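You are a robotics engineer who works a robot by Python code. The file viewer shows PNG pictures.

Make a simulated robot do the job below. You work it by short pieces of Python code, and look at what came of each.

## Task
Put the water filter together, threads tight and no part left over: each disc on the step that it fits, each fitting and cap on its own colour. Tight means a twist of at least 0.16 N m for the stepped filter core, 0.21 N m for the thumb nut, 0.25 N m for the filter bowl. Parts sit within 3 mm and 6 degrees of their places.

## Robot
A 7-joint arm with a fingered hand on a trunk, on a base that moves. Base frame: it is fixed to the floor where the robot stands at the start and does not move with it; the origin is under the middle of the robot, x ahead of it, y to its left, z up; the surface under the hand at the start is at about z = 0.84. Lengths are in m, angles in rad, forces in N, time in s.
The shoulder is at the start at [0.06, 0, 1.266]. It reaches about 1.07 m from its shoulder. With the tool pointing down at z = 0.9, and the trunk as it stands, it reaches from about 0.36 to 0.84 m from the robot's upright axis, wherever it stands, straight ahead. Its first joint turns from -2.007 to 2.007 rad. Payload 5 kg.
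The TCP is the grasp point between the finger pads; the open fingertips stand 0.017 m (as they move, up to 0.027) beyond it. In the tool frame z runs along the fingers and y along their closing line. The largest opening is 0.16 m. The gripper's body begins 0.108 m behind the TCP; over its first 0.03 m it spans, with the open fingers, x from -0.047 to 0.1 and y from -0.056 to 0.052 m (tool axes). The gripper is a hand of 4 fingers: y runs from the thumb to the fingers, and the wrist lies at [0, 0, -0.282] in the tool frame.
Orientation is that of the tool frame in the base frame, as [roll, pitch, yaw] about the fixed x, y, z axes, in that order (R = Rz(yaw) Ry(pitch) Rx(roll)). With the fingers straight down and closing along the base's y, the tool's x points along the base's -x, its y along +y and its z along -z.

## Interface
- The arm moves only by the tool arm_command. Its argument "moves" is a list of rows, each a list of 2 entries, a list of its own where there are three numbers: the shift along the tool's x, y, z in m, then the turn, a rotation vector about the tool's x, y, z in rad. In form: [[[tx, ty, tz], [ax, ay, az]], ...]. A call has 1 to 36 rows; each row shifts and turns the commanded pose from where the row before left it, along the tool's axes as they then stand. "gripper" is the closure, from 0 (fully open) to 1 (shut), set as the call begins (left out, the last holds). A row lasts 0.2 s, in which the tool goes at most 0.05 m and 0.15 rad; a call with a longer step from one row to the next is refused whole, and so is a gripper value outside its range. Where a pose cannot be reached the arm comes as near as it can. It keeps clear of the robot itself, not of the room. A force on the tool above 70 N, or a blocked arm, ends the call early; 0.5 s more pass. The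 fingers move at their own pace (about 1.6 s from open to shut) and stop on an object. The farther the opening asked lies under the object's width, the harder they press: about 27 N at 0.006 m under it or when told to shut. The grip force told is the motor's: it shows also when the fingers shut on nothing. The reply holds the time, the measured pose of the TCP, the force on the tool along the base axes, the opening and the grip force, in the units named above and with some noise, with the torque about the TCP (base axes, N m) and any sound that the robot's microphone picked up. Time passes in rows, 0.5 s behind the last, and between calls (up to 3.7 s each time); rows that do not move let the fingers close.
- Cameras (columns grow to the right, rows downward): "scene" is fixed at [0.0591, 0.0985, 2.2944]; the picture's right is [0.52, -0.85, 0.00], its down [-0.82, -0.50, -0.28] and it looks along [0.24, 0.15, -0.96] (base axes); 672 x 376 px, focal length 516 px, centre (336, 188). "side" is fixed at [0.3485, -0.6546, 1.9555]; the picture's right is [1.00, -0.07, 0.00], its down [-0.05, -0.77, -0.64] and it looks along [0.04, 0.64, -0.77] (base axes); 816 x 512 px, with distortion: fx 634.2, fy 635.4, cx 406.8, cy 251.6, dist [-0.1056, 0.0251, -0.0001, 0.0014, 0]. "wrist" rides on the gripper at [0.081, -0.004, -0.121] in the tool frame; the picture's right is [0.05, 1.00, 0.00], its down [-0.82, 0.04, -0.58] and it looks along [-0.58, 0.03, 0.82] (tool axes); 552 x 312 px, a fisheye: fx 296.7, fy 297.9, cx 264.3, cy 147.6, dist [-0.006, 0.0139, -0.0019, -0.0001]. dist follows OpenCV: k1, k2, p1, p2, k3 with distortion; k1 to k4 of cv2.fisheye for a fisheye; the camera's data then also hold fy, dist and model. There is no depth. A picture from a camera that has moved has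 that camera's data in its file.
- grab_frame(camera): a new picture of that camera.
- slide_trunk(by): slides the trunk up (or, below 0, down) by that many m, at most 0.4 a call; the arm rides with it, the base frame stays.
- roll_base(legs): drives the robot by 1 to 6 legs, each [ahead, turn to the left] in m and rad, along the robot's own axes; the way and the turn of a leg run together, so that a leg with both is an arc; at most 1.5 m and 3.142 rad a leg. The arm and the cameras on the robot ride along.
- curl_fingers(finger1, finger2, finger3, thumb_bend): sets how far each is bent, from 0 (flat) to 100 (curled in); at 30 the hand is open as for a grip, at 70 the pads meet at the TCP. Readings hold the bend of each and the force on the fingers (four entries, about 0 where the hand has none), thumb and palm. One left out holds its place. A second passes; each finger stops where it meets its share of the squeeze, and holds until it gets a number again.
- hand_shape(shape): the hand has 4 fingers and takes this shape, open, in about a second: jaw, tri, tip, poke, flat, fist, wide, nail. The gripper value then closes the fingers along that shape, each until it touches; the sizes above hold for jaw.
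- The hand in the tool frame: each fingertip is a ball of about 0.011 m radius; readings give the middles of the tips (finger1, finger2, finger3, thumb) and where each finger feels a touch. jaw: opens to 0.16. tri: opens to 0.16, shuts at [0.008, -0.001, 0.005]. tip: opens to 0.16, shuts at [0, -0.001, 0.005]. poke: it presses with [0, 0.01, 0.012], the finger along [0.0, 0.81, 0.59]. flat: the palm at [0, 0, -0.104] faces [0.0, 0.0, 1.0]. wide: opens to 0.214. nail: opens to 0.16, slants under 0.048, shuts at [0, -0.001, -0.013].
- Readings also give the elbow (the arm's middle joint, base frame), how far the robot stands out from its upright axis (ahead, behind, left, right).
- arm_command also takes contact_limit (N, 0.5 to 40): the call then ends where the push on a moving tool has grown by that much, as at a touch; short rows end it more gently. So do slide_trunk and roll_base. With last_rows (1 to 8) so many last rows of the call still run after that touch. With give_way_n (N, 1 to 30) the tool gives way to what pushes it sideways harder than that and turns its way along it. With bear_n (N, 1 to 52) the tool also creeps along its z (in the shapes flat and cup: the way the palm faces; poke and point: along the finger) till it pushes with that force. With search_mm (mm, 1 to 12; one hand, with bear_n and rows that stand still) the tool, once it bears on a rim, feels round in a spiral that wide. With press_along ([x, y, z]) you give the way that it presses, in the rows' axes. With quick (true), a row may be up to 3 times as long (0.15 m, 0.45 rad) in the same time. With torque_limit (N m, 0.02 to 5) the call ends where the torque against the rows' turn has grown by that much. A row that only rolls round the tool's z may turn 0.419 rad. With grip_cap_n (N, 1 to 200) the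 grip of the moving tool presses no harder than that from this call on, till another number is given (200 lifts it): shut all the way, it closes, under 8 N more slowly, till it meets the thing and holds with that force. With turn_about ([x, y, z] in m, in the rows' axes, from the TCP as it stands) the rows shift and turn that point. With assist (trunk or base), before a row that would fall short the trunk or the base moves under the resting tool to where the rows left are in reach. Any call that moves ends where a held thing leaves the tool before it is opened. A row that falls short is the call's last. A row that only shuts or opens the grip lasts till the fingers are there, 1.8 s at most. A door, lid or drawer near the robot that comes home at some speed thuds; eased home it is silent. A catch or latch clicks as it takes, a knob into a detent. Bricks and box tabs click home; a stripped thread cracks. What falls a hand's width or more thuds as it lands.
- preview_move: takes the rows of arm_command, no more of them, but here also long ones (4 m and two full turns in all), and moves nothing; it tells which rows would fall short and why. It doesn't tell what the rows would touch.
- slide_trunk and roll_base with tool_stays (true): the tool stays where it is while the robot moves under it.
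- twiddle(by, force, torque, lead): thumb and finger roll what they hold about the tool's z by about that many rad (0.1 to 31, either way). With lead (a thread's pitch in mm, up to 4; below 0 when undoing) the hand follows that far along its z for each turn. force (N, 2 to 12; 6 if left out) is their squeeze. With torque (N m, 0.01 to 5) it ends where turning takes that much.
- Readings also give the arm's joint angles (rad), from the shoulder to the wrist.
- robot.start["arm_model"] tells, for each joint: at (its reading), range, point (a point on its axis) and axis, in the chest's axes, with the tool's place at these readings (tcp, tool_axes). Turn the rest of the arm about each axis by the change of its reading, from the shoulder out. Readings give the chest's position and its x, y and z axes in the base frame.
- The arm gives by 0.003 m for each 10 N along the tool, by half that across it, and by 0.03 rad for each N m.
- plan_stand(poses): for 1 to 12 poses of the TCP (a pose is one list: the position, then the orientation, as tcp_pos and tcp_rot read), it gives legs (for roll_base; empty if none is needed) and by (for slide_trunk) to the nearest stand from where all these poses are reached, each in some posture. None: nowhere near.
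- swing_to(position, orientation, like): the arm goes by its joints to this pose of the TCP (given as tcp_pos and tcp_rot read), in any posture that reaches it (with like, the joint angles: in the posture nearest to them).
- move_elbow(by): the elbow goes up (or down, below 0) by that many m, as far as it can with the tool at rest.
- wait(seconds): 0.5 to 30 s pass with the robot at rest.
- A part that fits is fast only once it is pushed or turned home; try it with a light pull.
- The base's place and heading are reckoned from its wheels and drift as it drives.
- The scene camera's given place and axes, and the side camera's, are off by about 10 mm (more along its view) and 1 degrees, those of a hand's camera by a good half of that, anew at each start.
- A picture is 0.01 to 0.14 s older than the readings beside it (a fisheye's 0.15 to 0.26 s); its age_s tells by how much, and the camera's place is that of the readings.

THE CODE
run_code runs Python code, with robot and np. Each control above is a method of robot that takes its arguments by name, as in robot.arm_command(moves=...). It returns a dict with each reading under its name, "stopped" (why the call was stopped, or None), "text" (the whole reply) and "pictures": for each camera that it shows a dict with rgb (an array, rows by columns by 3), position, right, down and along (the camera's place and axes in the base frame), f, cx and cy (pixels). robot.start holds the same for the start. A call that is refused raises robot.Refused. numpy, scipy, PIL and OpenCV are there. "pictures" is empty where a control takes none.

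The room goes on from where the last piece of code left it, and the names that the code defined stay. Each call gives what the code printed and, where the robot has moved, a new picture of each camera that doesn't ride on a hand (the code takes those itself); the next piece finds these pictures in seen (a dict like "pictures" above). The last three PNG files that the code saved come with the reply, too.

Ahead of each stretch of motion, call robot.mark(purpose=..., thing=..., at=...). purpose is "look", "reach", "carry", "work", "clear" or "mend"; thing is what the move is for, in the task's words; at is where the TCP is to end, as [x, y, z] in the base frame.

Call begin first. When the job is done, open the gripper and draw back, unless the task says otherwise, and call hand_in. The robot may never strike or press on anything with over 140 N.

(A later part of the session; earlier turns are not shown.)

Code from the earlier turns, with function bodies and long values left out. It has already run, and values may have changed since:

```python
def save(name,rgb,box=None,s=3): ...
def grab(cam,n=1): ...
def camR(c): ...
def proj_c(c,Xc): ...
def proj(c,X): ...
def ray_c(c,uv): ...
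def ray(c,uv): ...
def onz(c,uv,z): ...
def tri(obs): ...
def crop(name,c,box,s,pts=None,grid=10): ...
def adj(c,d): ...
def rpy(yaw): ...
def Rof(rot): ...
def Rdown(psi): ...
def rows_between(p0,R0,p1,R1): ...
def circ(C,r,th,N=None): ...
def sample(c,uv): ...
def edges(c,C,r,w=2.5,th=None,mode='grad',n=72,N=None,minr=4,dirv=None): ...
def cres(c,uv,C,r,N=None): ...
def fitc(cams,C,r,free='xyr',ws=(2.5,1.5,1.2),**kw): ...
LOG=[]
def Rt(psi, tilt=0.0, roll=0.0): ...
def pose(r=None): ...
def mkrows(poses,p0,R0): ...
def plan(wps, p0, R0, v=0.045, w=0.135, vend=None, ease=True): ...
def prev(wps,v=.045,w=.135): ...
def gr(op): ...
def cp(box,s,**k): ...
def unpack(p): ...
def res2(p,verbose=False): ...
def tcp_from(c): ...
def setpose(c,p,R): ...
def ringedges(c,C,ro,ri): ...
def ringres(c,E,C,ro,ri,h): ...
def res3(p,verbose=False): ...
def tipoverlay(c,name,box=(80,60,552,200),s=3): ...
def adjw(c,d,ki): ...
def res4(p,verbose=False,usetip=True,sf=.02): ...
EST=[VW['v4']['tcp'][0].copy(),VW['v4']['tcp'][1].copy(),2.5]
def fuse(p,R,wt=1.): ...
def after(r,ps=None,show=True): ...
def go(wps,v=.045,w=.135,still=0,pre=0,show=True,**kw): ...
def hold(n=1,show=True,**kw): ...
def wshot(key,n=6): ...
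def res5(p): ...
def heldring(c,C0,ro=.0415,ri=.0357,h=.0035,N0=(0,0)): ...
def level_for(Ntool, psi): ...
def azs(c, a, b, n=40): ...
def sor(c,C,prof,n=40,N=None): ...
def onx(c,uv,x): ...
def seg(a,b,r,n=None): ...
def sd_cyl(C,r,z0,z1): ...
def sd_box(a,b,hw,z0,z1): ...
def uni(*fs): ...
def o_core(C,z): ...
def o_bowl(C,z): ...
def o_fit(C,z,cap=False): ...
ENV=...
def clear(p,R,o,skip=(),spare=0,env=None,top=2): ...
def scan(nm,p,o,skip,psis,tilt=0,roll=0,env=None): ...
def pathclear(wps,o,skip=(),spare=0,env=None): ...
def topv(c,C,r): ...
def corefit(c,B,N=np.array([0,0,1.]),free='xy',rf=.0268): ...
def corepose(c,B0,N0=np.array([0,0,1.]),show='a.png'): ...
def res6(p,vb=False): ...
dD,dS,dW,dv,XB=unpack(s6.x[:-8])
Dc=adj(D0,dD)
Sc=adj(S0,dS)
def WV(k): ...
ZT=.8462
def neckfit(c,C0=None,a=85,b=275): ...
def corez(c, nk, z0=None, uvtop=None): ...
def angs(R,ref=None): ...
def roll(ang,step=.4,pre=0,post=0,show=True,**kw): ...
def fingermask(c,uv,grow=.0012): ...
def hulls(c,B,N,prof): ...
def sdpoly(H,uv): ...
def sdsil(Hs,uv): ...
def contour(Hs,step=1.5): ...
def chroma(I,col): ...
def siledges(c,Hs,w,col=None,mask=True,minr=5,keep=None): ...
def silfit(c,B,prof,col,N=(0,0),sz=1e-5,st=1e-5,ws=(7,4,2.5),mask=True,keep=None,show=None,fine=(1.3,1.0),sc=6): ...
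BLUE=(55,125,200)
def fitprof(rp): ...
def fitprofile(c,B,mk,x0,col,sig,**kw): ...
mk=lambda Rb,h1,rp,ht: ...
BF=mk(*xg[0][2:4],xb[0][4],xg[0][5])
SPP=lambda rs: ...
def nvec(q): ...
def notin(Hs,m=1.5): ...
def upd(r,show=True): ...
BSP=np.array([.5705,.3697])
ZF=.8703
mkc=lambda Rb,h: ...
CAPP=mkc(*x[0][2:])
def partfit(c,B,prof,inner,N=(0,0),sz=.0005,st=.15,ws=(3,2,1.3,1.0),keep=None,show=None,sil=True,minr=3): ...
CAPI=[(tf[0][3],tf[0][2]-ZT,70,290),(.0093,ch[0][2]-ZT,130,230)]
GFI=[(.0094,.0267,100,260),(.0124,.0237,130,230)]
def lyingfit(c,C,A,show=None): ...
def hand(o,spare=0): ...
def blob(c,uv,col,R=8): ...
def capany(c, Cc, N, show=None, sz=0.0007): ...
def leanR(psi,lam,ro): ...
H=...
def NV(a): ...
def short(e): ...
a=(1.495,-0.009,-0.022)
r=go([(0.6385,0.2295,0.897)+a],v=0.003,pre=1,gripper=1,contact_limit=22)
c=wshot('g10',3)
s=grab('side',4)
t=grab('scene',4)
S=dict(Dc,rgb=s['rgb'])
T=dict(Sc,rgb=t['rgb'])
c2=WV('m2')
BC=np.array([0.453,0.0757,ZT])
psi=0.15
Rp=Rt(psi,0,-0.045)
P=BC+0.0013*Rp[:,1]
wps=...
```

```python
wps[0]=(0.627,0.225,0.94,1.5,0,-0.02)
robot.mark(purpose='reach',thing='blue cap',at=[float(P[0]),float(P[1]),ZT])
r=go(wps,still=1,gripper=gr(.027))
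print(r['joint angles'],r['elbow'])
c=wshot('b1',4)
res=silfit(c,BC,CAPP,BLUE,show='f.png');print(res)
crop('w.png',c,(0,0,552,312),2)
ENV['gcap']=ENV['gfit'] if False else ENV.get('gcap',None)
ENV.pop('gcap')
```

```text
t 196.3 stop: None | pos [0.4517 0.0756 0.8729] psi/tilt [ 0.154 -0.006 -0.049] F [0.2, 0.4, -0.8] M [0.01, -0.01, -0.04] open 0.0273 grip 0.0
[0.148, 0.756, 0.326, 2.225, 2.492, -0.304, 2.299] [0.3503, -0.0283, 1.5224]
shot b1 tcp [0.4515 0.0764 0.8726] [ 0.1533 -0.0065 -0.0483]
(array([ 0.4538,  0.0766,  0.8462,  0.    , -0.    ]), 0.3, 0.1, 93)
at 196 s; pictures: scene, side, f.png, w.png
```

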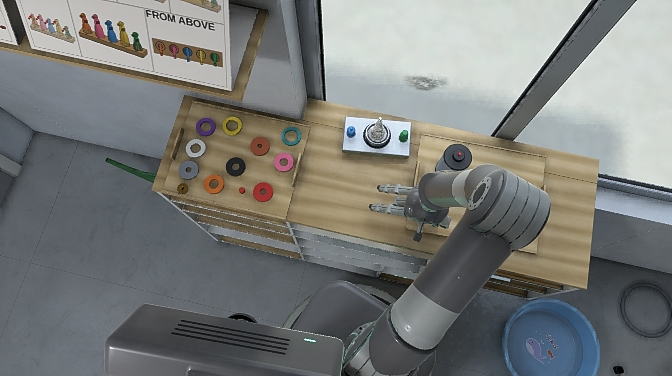

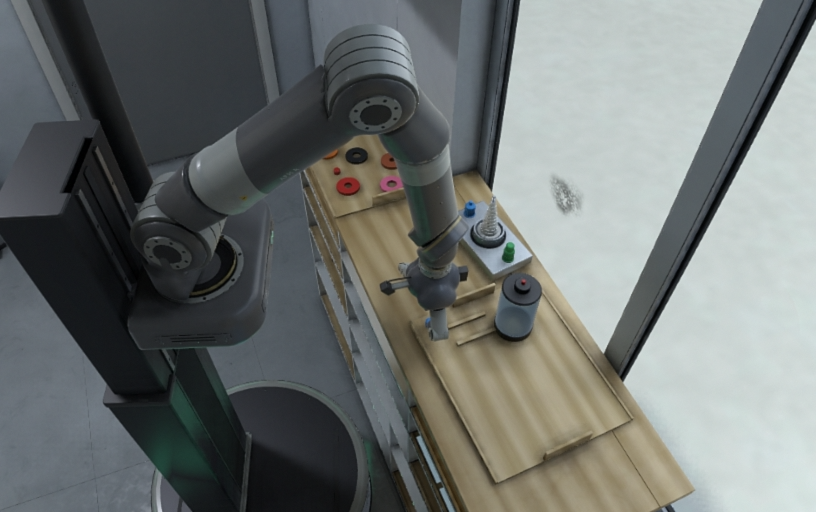

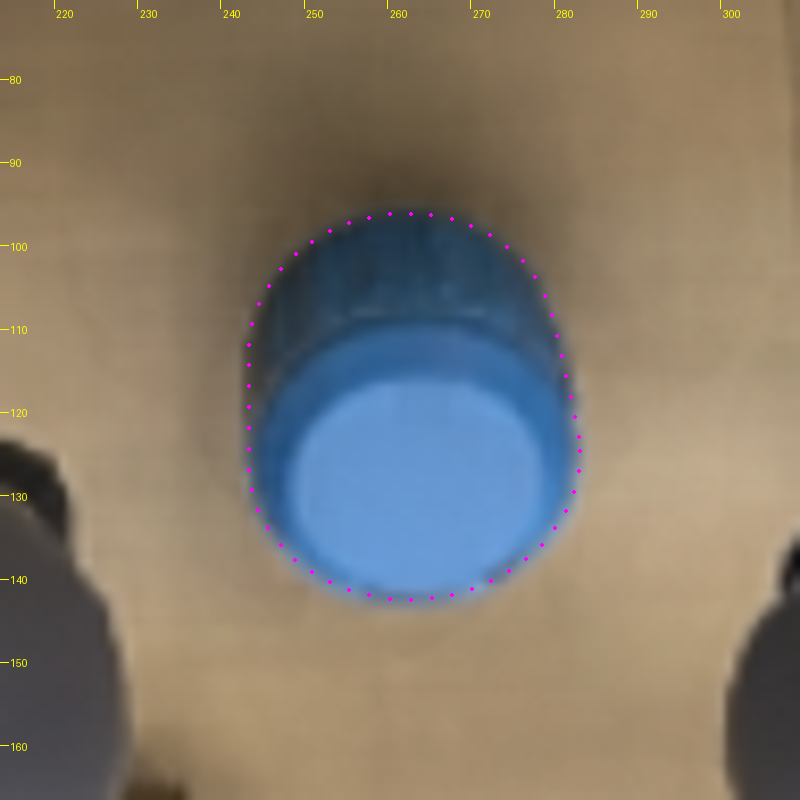

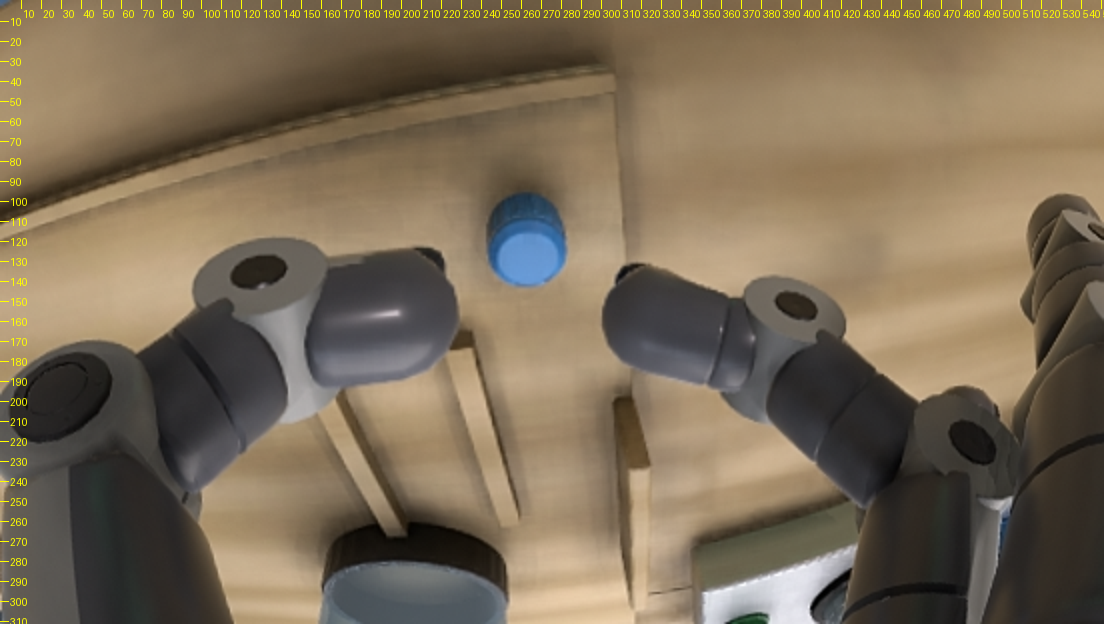

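```python
BC=res[0][:3].copy();P=BC+0.0013*Rp[:,1]
r=go([(P[0],P[1],0.861,psi,0,-0.045),(P[0],P[1],ZT+0.002,psi,0,-0.045)],v=0.012,still=1)
c=wshot('b2',2);res=silfit(c,BC,CAPP,BLUE);p,R=c['tcp'];off=R.T@(res[0][:3]-p);print('cap in tool',off)
def fl(r): print([l for l in r['text'].split('\n') if 'finger f' in l or 'touch' in l or 'heard' in l or 'mean' in l or 'bend' in l])
if abs(off[0])<0.0013 and abs(off[1]+0.0013)<0.002:
    r=hold(3,bear_n=3);fl(r)
    r=hold(6,gripper=1,grip_cap_n=5,bear_n=3);fl(r)
    if r['grasp_force']>2:
        robot.mark(purpose='carry',thing='blue cap',at=[0.5707,0.3697,0.896])
        r=after(robot.arm_command(moves=[[[0,0,-0.007],[0,0,0]]]*3));fl(r)
c=wshot('b3',3)
crop('w.png',c,(130,60,400,240),4)
```

```text
t 197.6 stop: None | pos [0.4545 0.0775 0.8485] psi/tilt [ 0.154 -0.003 -0.04 ] F [0.9, -0.5, -0.3] M [-0.02, 0.03, 0.02] open 0.0273 grip 0.1
shot b2 tcp [0.454  0.0776 0.8481] [ 0.1533 -0.0033 -0.0401]
cap in tool [ 0.0001 -0.0013  0.0018]
t 198.5 stop: None | pos [0.453  0.0771 0.8453] psi/tilt [ 0.154 -0.003 -0.04 ] F [0.9, -0.1, 1.8] M [-0.04, 0.01, 0.0] open 0.0273 grip 0.0
['mean force: [0.1, 0.08, -0.14]', 'bend: [2.0, 68.0, 2.0, 53.0]', 'finger forces: [0.1, 0.0, 0.0, 0.0, 1.5, 0.0]', 'touch: [-, -, -, [0.0006, -0.0265, -0.0019]]']
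t 201.2 stop: None | pos [0.4543 0.0783 0.8442] psi/tilt [ 0.153 -0.    -0.048] F [-0.3, 1.1, 3.7] M [0.21, 0.04, -0.06] open 0.0134 grip 4.4
['mean force: [0.36, 0.64, 3.4]', 'bend: [21.0, 72.0, 21.0, 56.0]', 'finger forces: [1.1, 4.0, 1.3, 0.1, 5.2, 0.1]', 'touch: [[0.0302, 0.1021, 0.0105], [0.0001, 0.0076, -0.0132], [-0.0301, 0.1021, 0.01], [0.0005, -0.0134, -0.0105]]']
t 202.3 stop: None | pos [0.4545 0.0766 0.866 ] psi/tilt [ 0.154 -0.004 -0.042] F [1.3, -0.2, 0.4] M [-0.04, -0.02, 0.03] open 0.0133 grip 4.6
['bend: [22.0, 72.0, 22.0, 56.0]', 'finger forces: [0.1, 4.0, 0.0, 0.0, 3.9, 0.0]', 'touch: [-, [0.0002, 0.0083, -0.012], -, [0.0, -0.0094, -0.014]]']
shot b3 tcp [0.4537 0.0767 0.8654] [ 0.1542 -0.0039 -0.0407]
at 202 s; pictures: scene, side, w.png
```

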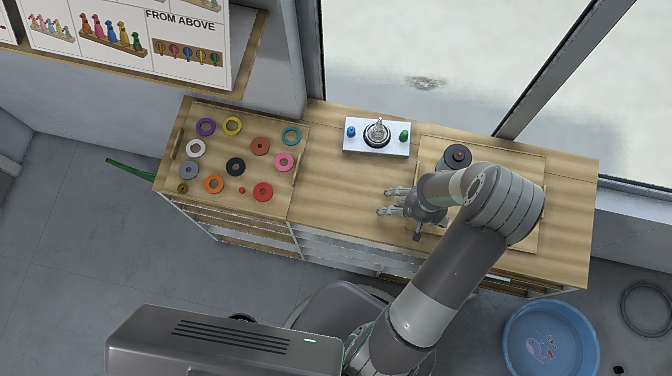

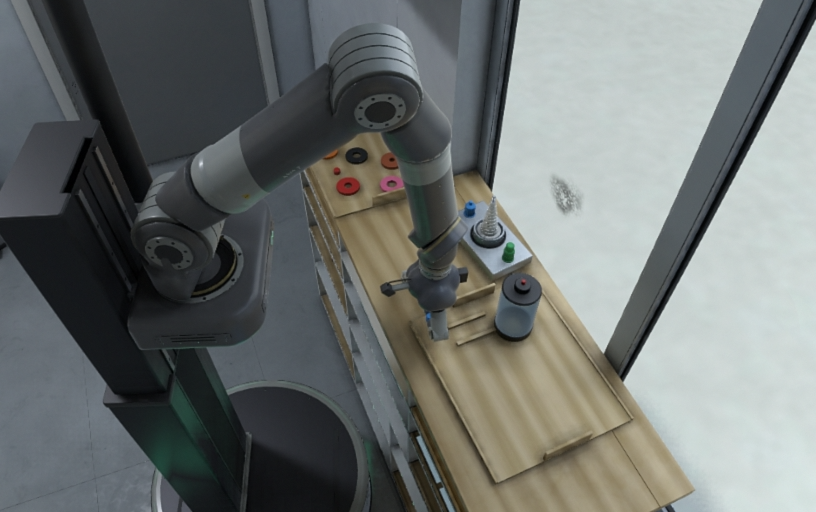

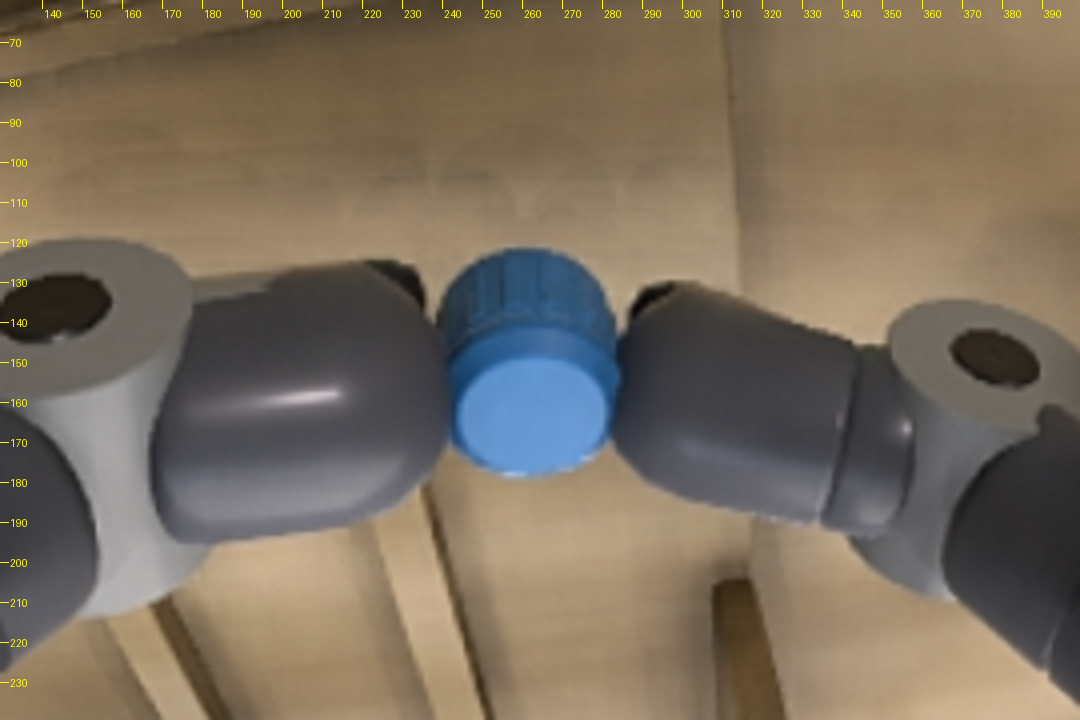

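```python
p,R=c['tcp']
res=partfit(c,p+R@np.array([0,-0.002,-0.002]),CAPP,CAPI,sz=0.001,show='f.png');print(res)
x=res[0];Bt=R.T@(x[:3]-p);Nt=R.T@NV(x[3:5]);print('Bt',Bt,'Nt',Nt);lv=level_for(Nt,1.35);print(lv)
ENV.pop('bcap',None)
a=(1.35,float(np.clip(lv[0],-.03,.03)),float(np.clip(lv[1],-.045,0)))
P=np.r_[BSP[:2],0.927]-Rt(*a)@Bt
wps=[(0.455,0.10,0.92,0.35,0,-.04),(0.47,0.22,0.95,0.85,0,-.03),(0.50,0.335,0.955,1.25,0,-.03),(0.55,0.372,0.945)+a,tuple(P)+a]
print(P,pathclear(wps,0.0134,('floor','bfit'),spare=1))
```

```text
(array([ 0.4538,  0.0743,  0.8684, -0.0203,  0.0044]), 0.19, 65, [23, 12])
Bt [ 0.0003 -0.0023 -0.0031] Nt [ 0.0233  0.0481 -0.9986]
[-0.0233 -0.0482]
[0.5682 0.3704 0.924 ] ((23.2, 'th', 'core'), array([0.511, 0.349, 0.954]))
at 202 s; pictures: f.png
```

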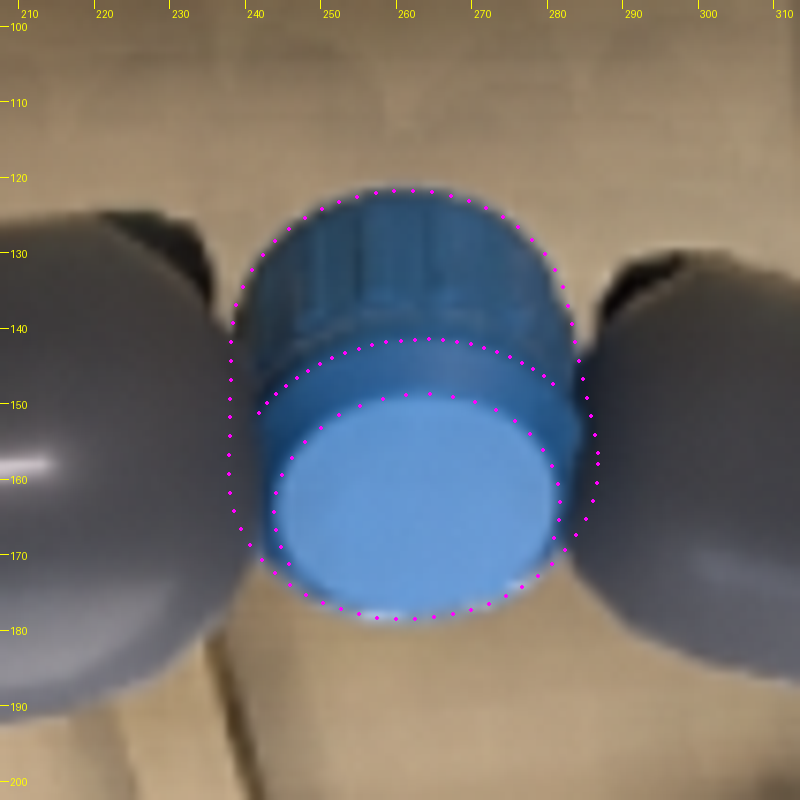

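```python
a=(1.35,-0.015,-0.042);P=np.r_[BSP[:2],0.927]-Rt(*a)@Bt
wps[-2]=(0.55,0.372,0.945)+a;wps[-1]=tuple(P)+a
r=go(wps,v=0.038,still=1);fl(r);print(r['joint angles'],r['elbow'])
c=wshot('b4',4);p,R=c['tcp']
rc=partfit(c,p+R@Bt,CAPP,CAPI,sz=0.0003,keep=lambda uv,n:uv[...,1]>126,show='f.png');print(rc)
rf=partfit(c,np.r_[BSP[:2],ZF],BF,GFI,sz=1e-5,st=1e-4,keep=lambda uv,n:(uv[...,1]<118)&(uv[...,1]>96),show='f2.png');print(rf)
print(R.T@(rc[0][:3]-p))
crop('w.png',c,(160,20,370,200),5)
```

```text
t 204.0 stop: stopped in row 7: the held thing left the tool; the commanded pose is now the measured one | pos [0.4679 0.211  0.9504] psi/tilt [ 0.814 -0.    -0.032] F [-0.3, -0.2, 0.8] M [0.1, -0.01, 0.01] open 0.0001 grip 0.1
   *** ['heard: thud']
['bend: [3.0, 75.0, 3.0, 85.0]', 'finger forces: [0.0, 0.0, 0.1, 0.1, 0.1, 0.1]', 'heard: thud']
[0.098, 0.723, 0.658, 2.072, 2.595, -0.7, 2.004] [0.3415, -0.0041, 1.5368]
shot b4 tcp [0.468  0.2126 0.9494] [ 0.8135 -0.0012 -0.0303]
(array([ 0.4674,  0.215 ,  0.9524,  0.0108, -0.0019]), 0.08, 9, [0, 0])
(array([0.5705, 0.3697, 0.8703, 0.    , 0.    ]), nan, 0, [0, 0])
[-0.0013  0.0021 -0.0029]
at 204 s; pictures: scene, side, f.png, f2.png, w.png
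```

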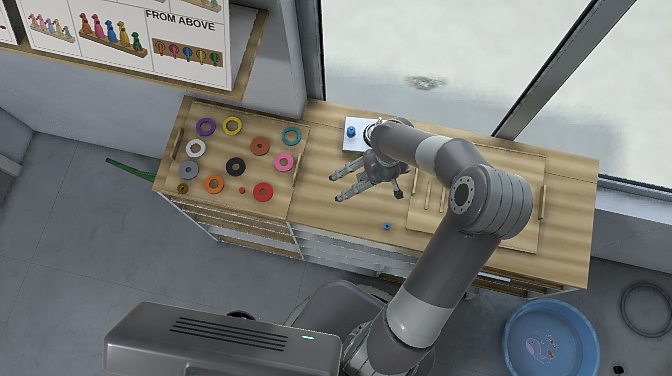

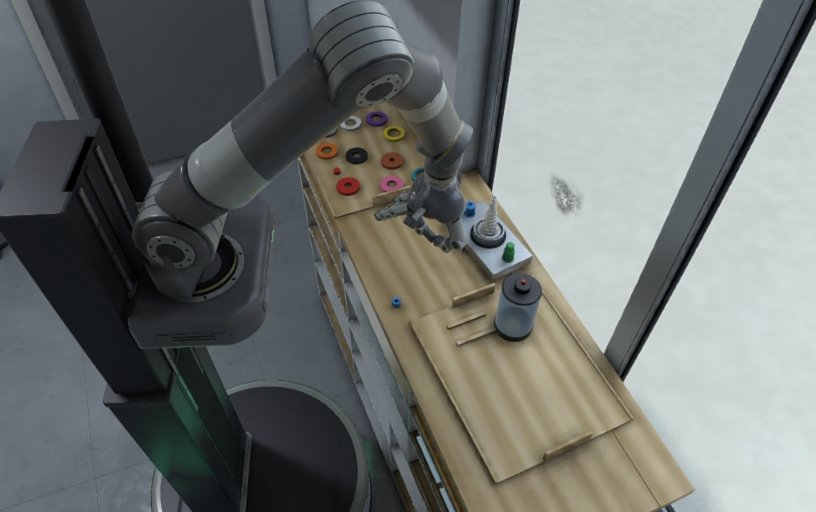

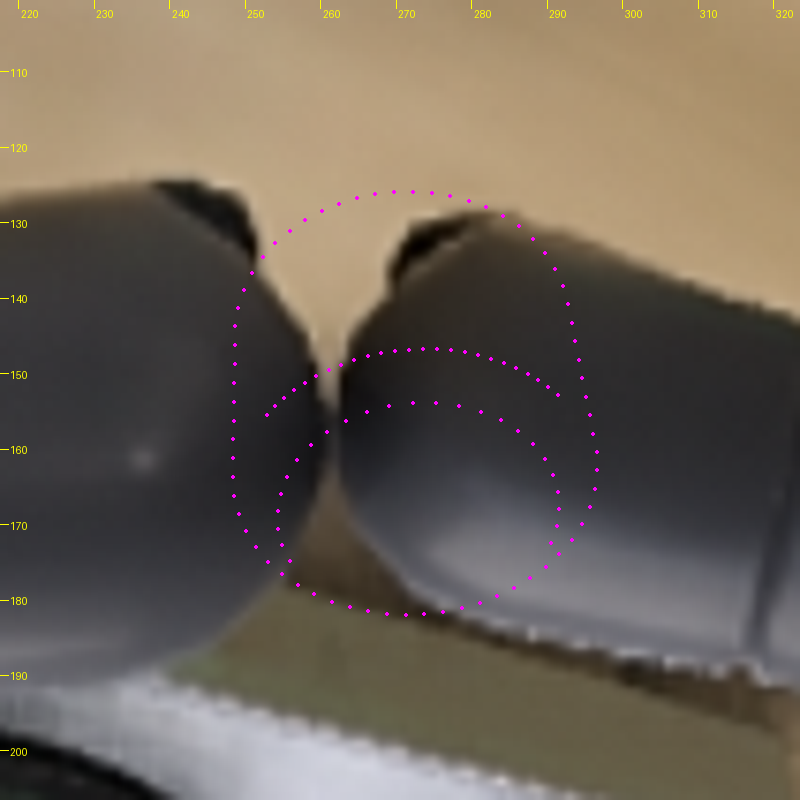

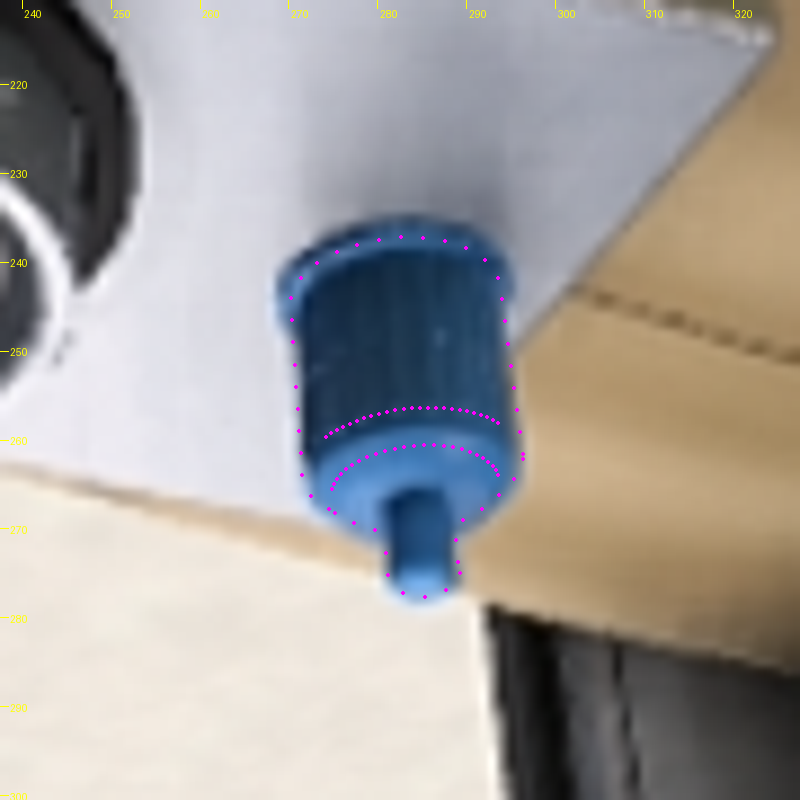

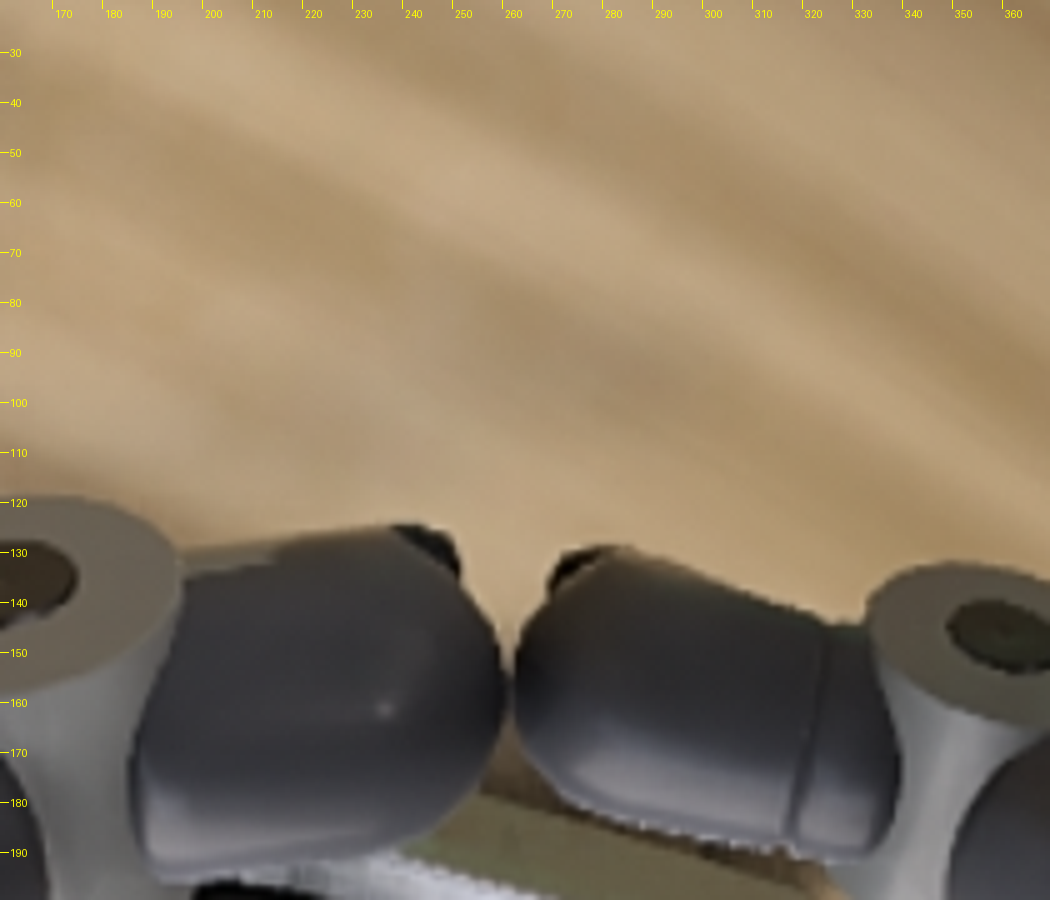

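```python
s=grab('side',6);t=grab('scene',6)
S=dict(Dc,rgb=s['rgb']);T=dict(Sc,rgb=t['rgb'])
crop('a.png',S,(366,277,426,327),16)
crop('b.png',T,(362,205,412,250),18)
crop('w.png',c,(0,0,552,312),2)
print(onz(S,(396,301.5),0.857),onz(T,(387,226.5),0.857))
```

```text
[0.3861 0.1316 0.857 ] [0.3845 0.132  0.857 ]
at 204 s; pictures: a.png, b.png, w.png
```

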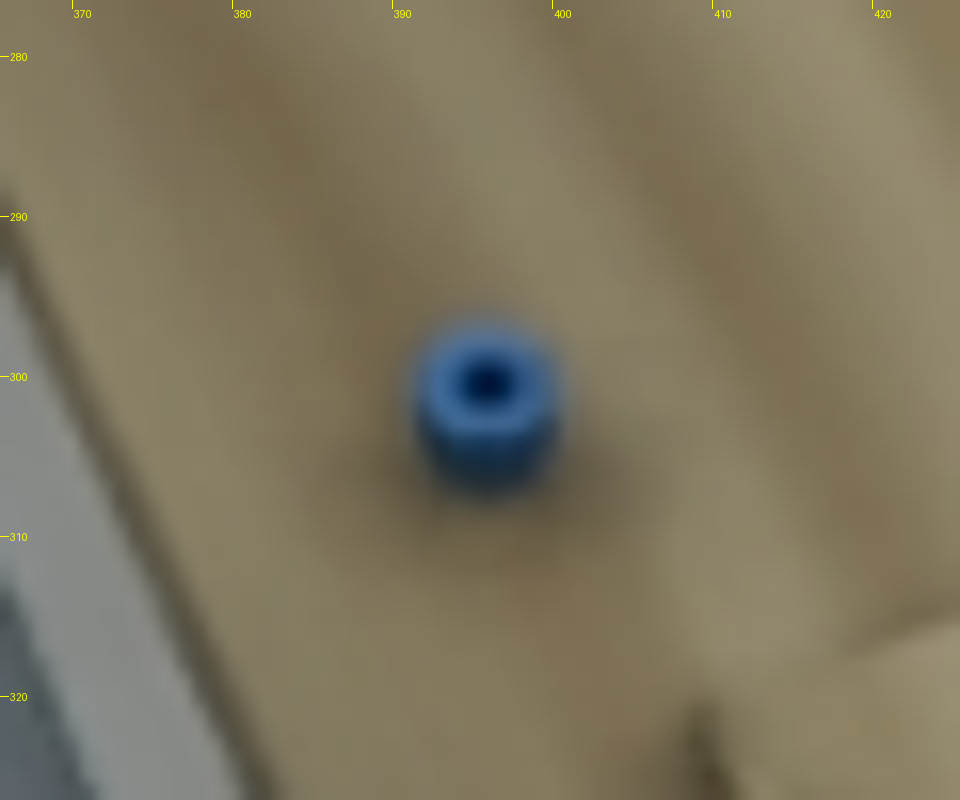

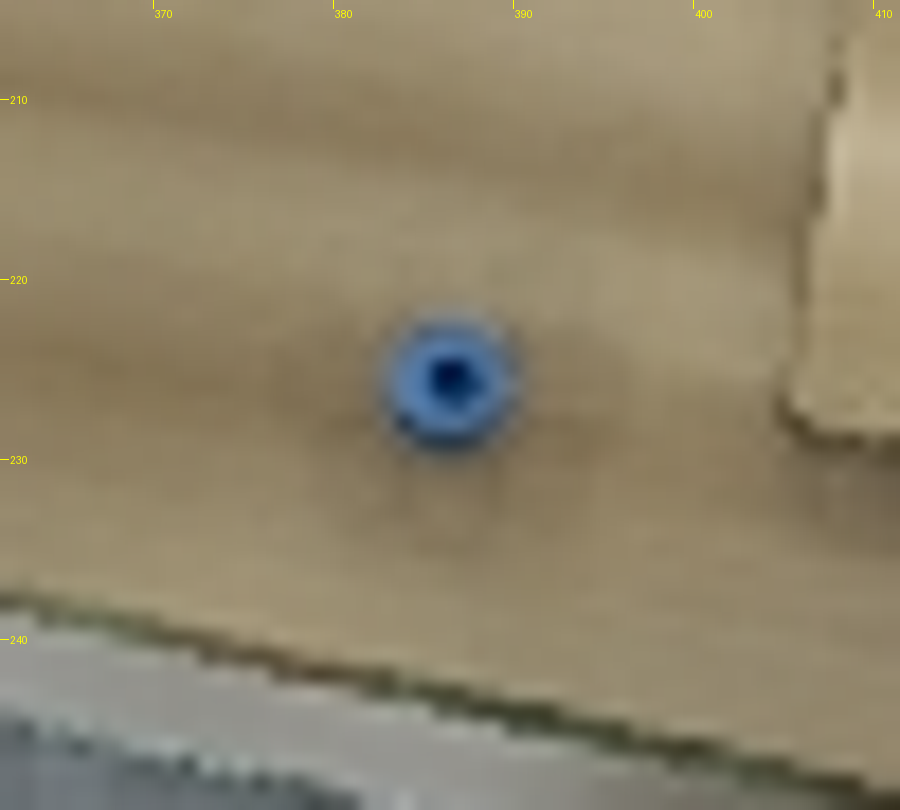

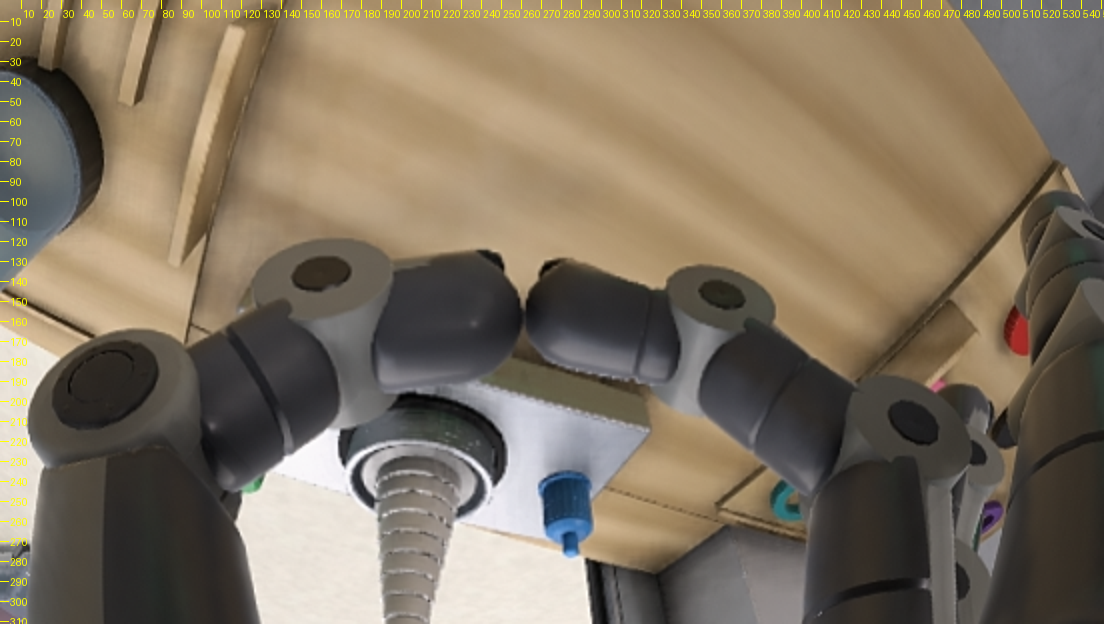

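```python
ZTB=0.842
BI=np.r_[(onz(S,(395.9,300.5),ZTB+.015)[:2]+onz(T,(386.5,225.4),ZTB+.015)[:2])/2,ZTB];print(BI,onz(S,(395.9,300.5),ZTB+.015),onz(T,(386.5,225.4),ZTB+.015))
e1,e2=onz(T,(362,237.6),ZTB),onz(T,(412,248.5),ZTB);e3,e4=onz(S,(366,290),ZTB),onz(S,(383,326),ZTB)
wn=np.array([0.945,0.326,0]);print(e1,e2,[e@wn for e in (e1,e2,e3,e4)],BI@wn)
print(robot.start['arm_model'])
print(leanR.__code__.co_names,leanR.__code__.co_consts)
print(leanR(1.9,1.0,0),Rt(1.9,-1.0,0))
```

```text
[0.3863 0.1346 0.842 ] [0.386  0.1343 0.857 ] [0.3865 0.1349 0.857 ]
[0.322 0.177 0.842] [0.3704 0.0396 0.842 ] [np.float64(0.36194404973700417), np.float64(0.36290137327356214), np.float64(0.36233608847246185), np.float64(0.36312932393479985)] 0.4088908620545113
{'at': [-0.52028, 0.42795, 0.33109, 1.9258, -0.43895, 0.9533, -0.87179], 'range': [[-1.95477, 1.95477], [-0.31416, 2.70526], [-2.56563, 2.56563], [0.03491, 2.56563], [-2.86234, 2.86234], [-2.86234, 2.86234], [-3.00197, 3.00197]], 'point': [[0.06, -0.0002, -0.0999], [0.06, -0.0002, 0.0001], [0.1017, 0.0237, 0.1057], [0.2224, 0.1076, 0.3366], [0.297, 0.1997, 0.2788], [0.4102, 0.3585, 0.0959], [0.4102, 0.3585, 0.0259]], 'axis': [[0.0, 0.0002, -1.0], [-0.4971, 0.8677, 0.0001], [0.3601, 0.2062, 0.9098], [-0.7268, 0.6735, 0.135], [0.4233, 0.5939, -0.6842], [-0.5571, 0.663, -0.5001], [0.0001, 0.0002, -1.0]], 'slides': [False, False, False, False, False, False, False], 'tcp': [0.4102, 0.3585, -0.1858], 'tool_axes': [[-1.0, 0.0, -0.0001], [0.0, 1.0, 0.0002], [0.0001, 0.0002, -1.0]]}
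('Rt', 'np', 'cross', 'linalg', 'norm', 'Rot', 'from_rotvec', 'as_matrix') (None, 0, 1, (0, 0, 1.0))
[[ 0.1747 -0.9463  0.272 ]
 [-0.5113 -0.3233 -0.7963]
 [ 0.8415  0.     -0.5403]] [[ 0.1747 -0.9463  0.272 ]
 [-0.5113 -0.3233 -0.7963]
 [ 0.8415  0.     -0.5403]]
at 204 s; pictures: none, as the robot has not moved
```

```python
from scipy.spatial.transform import Rotation as Rot
AM=robot.start['arm_model']
def FK(q,chest=np.array([0,0,1.265])):
    Rr=np.eye(3);tt=np.zeros(3);pts=[];axs=[]
    for i in range(7):
        a=np.array(AM['axis'][i]);pt=np.array(AM['point'][i])
        pts.append(Rr@pt+tt+chest);axs.append(Rr@a)
        Ri=Rot.from_rotvec(a/np.linalg.norm(a)*(q[i]-AM['at'][i])).as_matrix()
        tt=Rr@(pt-Ri@pt)+tt;Rr=Rr@Ri
    return Rr@np.array(AM['tcp'])+tt+chest,Rr@np.array(AM['tool_axes']).T,np.array(pts),np.array(axs)
q=np.array(r['joint angles']);print(FK(q)[0],EST[0])
RNG=np.array(AM['range'])
def IK(q,p,R,it=60):
    q=q.copy()
    for _ in range(it):
        pp,RR,pts,axs=FK(q)
        e=np.r_[p-pp,Rot.from_matrix(R@RR.T).as_rotvec()*0.3]
        J=np.vstack([np.cross(axs,pp-pts).T,axs.T*0.3])
        dq=J.T@np.linalg.solve(J@J.T+1e-5*np.eye(6),e)
        q=np.clip(q+dq*min(1,0.2/max(1e-9,abs(dq).max())),RNG[:,0],RNG[:,1])
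        if np.linalg.norm(e)<1e-5:break
    return q,np.linalg.norm(e)
def follow(wps,q):
    p0=EST[0];a0=np.array(angs(EST[1]));prevw=np.r_[p0,a0]
    for w in wps:
        w=np.r_[w,0][:6] if len(w)==5 else np.array(w);mx=0
        for s in np.linspace(0,1,15)[1:]:
            x=prevw+(w-prevw)*s;q2,e=IK(q,x[:3],Rt(*x[3:]));mx=max(mx,abs(q2-q).max());q=q2
        print(np.round(w,3),'q',np.round(q,2),'err',round(e,4),'step',round(mx,2),'elbow',np.round(FK(q)[2][3],2));prevw=w
    return q
tt=np.array([-0.326,0.945,0]);B2=BI+0.05*tt+0.015*wn
seq=[(0.40,0.16,0.90,1.7,-0.6,0),(BI[0],BI[1],0.85,1.9,-0.95,0),(B2[0],B2[1],0.855,1.9,0.5,0),(B2[0],B2[1],0.852,1.9,-0.95,0),(B2[0],B2[1],0.852,1.9,0.3,0)]
follow(seq,q)
prev(seq[:2]);prev(seq[:3])
```

```text
[0.4683 0.2129 0.9468] [0.468  0.2126 0.9494]
[ 0.4   0.16  0.9   1.7  -0.6   0.  ] q [-0.3   0.92  0.54  2.06  2.4  -1.27  1.92] err 0.0 step 0.07 elbow [0.37 0.12 1.47]
[ 0.386  0.135  0.85   1.9   -0.95   0.   ] q [-0.61  1.16  0.35  1.96  2.38 -1.5   2.1 ] err 0.0 step 0.02 elbow [0.36 0.22 1.38]
[0.384 0.187 0.855 1.9   0.5   0.   ] q [ 0.72  1.23  0.89  2.25  2.04 -0.49  0.85] err 0.0 step 0.18 elbow [ 0.36 -0.22  1.37]
[ 0.384  0.187  0.852  1.9   -0.95   0.   ] q [-0.71  1.17  0.34  1.84  2.51 -1.54  2.04] err 0.0 step 0.18 elbow [0.33 0.25 1.38]
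[0.384 0.187 0.852 1.9   0.3   0.   ] q [ 0.44  1.02  0.75  2.29  1.88 -0.39  1.18] err 0.0 step 0.16 elbow [ 0.38 -0.12  1.44]
13 every row is in reach
23 every row is in reach
at 204 s; pictures: scene, side
```

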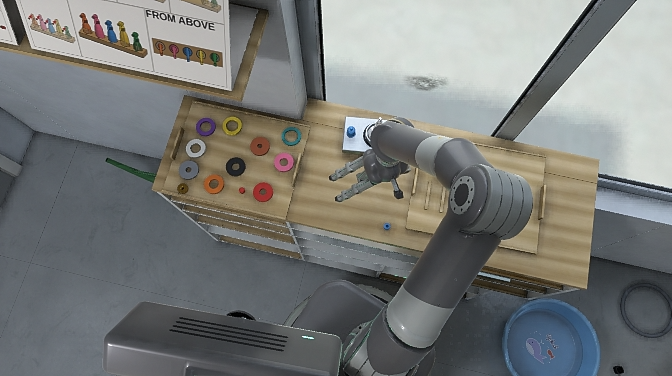

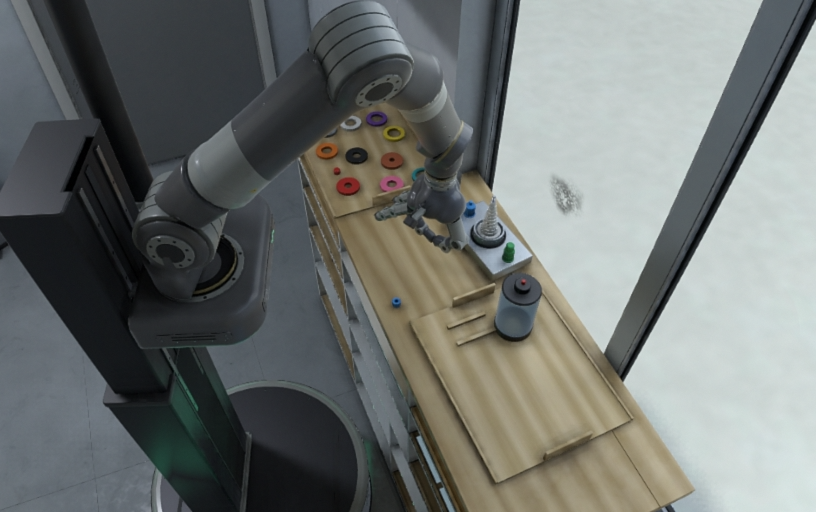

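```python
ZTB=0.8402
BI=np.r_[(onz(S,(395.9,300.5),ZTB+.015)[:2]+onz(T,(386.5,225.4),ZTB+.015)[:2])/2,ZTB]
a=(1.9,-0.62,0.0);Rg=Rt(*a)
NAIL=np.array([0,-0.0015,-0.0015])
P=BI+[0,0,0.0105]-Rg@NAIL
wps=[(0.42,0.18,0.915,1.45,-0.35,0),tuple(P+[0,0,0.022])+a]
print(P,pathclear(wps+[tuple(P)+a],0.028,('floor',),spare=0))
robot.mark(purpose='mend',thing='blue cap',at=[float(v) for v in P])
r=go(wps,still=1,gripper=gr(.027),grip_cap_n=9);print(r['joint angles'],r['elbow'])
c=wshot('i1',4)
H=CAPP[-1][1]
CAPU=[(CAPP[2][0],0),(CAPP[1][0],H-CAPP[1][1]),(CAPP[0][0],H)]
res=silfit(c,BI,CAPU,BLUE,sz=0.003,show='f.png');print(res)
crop('w.png',c,(0,0,552,312),2)
```

```text
Traceback (most recent call last):
  File "code110", line 7, in <module>
    print(P,pathclear(wps+[tuple(P)+a],0.028,('floor',),spare=0))
            ~~~~~~~~~^^^^^^^^^^^^^^^^^^^^^^^^^^^^^^^^^^^^^^^^^^^
  File "code35", line 5, in pathclear
    x=clear(p,R,o,skip,spare,env)[0]
      ~~~~~^^^^^^^^^^^^^^^^^^^^^^
  File "code33", line 50, in clear
    out.append((round(float((f(P)-S[:,3]).min())*1e3,1),hn,en))
                             ~^^^
  File "code33", line 41, in <lambda>
    glass=lambda P:.772-P[:,:2]@wn, wall=sd_box(W1+wn*.1,W1+wn*.1+wd*1.5,.1,0,3),
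                        ~~~~~~~^~~
ValueError: matmul: Input operand 1 has a mismatch in its core dimension 0, with gufunc signature (n?,k),(k,m?)->(n?,m?) (size 3 is different from 2)
at 204 s; pictures: none, as the robot has not moved
```

```python
wn=np.array([0.945,0.326]);wn=wn/np.linalg.norm(wn);WN=np.r_[wn,0];WT=np.array([-wn[1],wn[0],0])
pc=pathclear(wps+[tuple(P)+a],0.028,('floor',),spare=0);print(P,pc)
assert pc[0][0]>8
robot.mark(purpose='mend',thing='blue cap',at=[float(v) for v in P])
r=go(wps,still=1,gripper=gr(.027),grip_cap_n=9);print(r['joint angles'],r['elbow'])
c=wshot('i1',4)
H_=CAPP[-1][1]
CAPU=[(CAPP[2][0],0),(CAPP[1][0],H_-CAPP[1][1]),(CAPP[0][0],H_)]
res=silfit(c,BI,CAPU,BLUE,sz=0.003,show='f.png');print(res)
crop('w.png',c,(0,0,552,312),2)
```

```text
[0.3854 0.1339 0.8495] ((65.7, 'th', 'RH'), array([0.385, 0.134, 0.854]))
t 206.8 stop: None | pos [0.3861 0.1341 0.8726] psi/tilt [ 1.911 -0.618 -0.004] F [-0.5, 0.4, 0.6] M [-0.02, 0.0, 0.02] open 0.0263 grip 0.1
[-0.358, 0.953, 0.471, 2.183, 2.145, -1.171, 1.951] [0.368, 0.1337, 1.4664]
shot i1 tcp [0.3855 0.1344 0.8718] [ 1.9097 -0.6179 -0.0031]
(array([ 0.3843,  0.1352,  0.8358, -0.    ,  0.    ]), 0.16, -0.03, 74)
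at 207 s; pictures: scene, side, f.png, w.png
```

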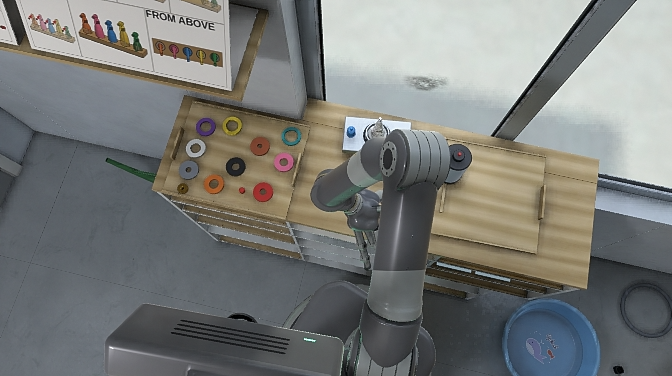

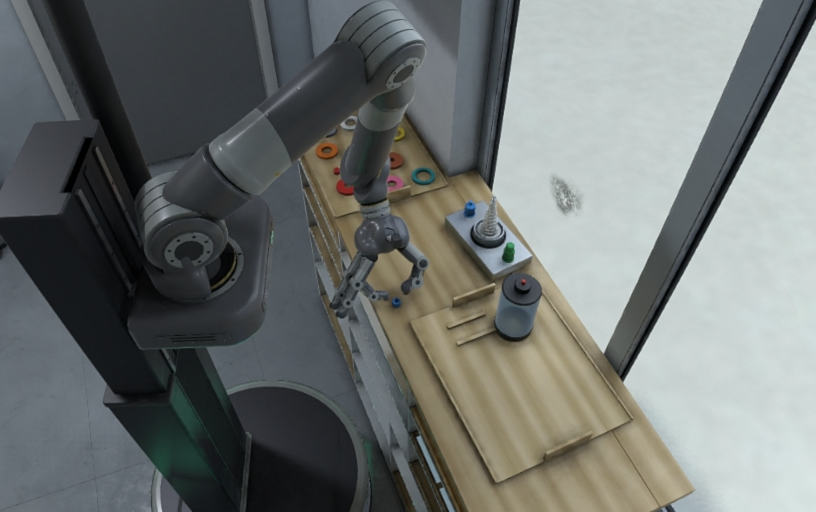

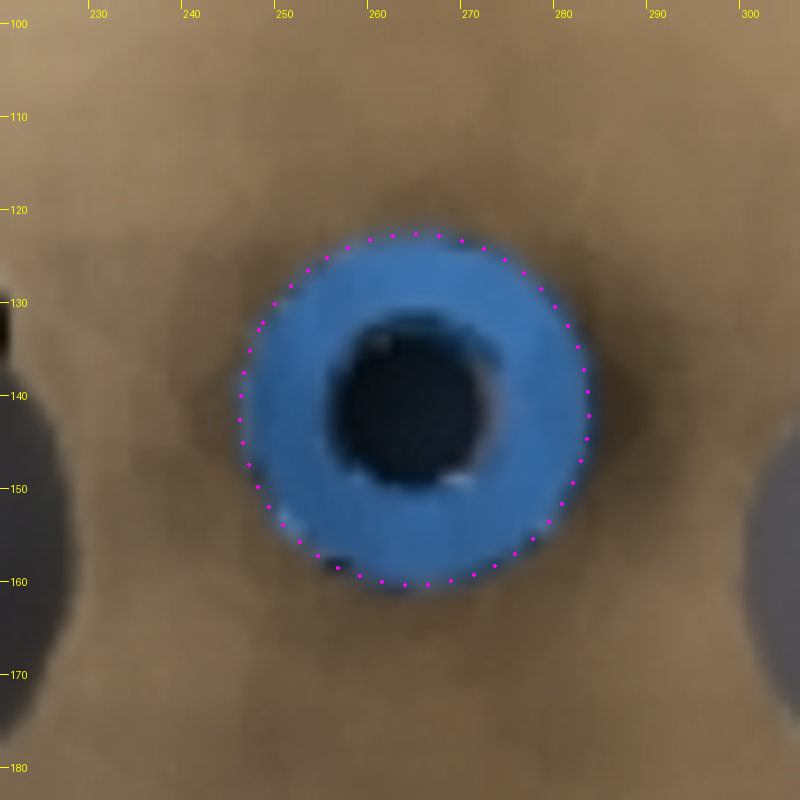

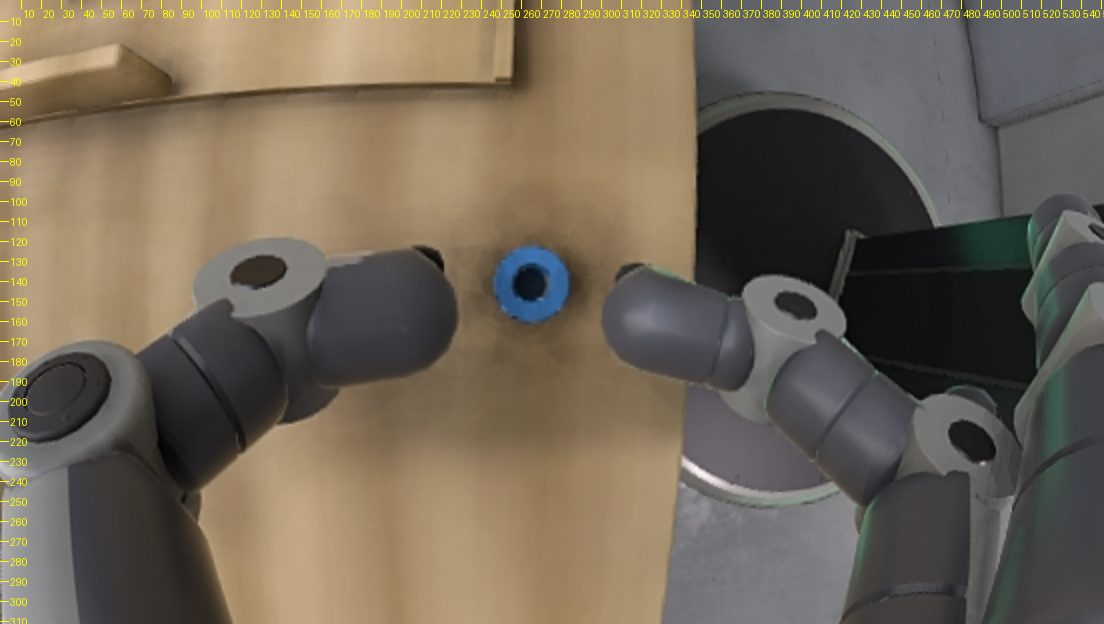

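```python
res=silfit(c,BI,CAPU,BLUE);BI=res[0][:3].copy();print(BI)
P=BI+[0,0,0.010]-Rg@NAIL
r=go([tuple(P+[0,0,.01])+a,tuple(P)+a],v=0.012,still=1)
c=wshot('i2',2);res=silfit(c,BI,CAPU,BLUE);p,R=c['tcp'];off=R.T@(res[0][:3]+[0,0,.010]-p);print('cap in tool',off,res[1:])
crop('w0.png',c,(180,90,340,210),6)
if np.abs(off-NAIL).max()<0.0017:
    r=hold(1,gripper=1,grip_cap_n=5);fl(r);print(r['fingertips'])
c=wshot('i3',3)
crop('w.png',c,(180,90,340,210),6)
```

```text
[0.3842 0.1355 0.8402]
t 207.7 stop: None | pos [0.384  0.1325 0.8476] psi/tilt [ 1.894 -0.622  0.006] F [-0.2, 1.4, -0.2] M [-0.01, 0.0, -0.02] open 0.0263 grip 0.1
shot i2 tcp [0.3836 0.133  0.8483] [ 1.8929 -0.6209  0.0064]
cap in tool [-0.0006 -0.0038 -0.0028] (0.32, -0.17, 49)
shot i3 tcp [0.3836 0.1329 0.8483] [ 1.8926 -0.6203  0.0067]
at 208 s; pictures: scene, side, w0.png, w.png
```

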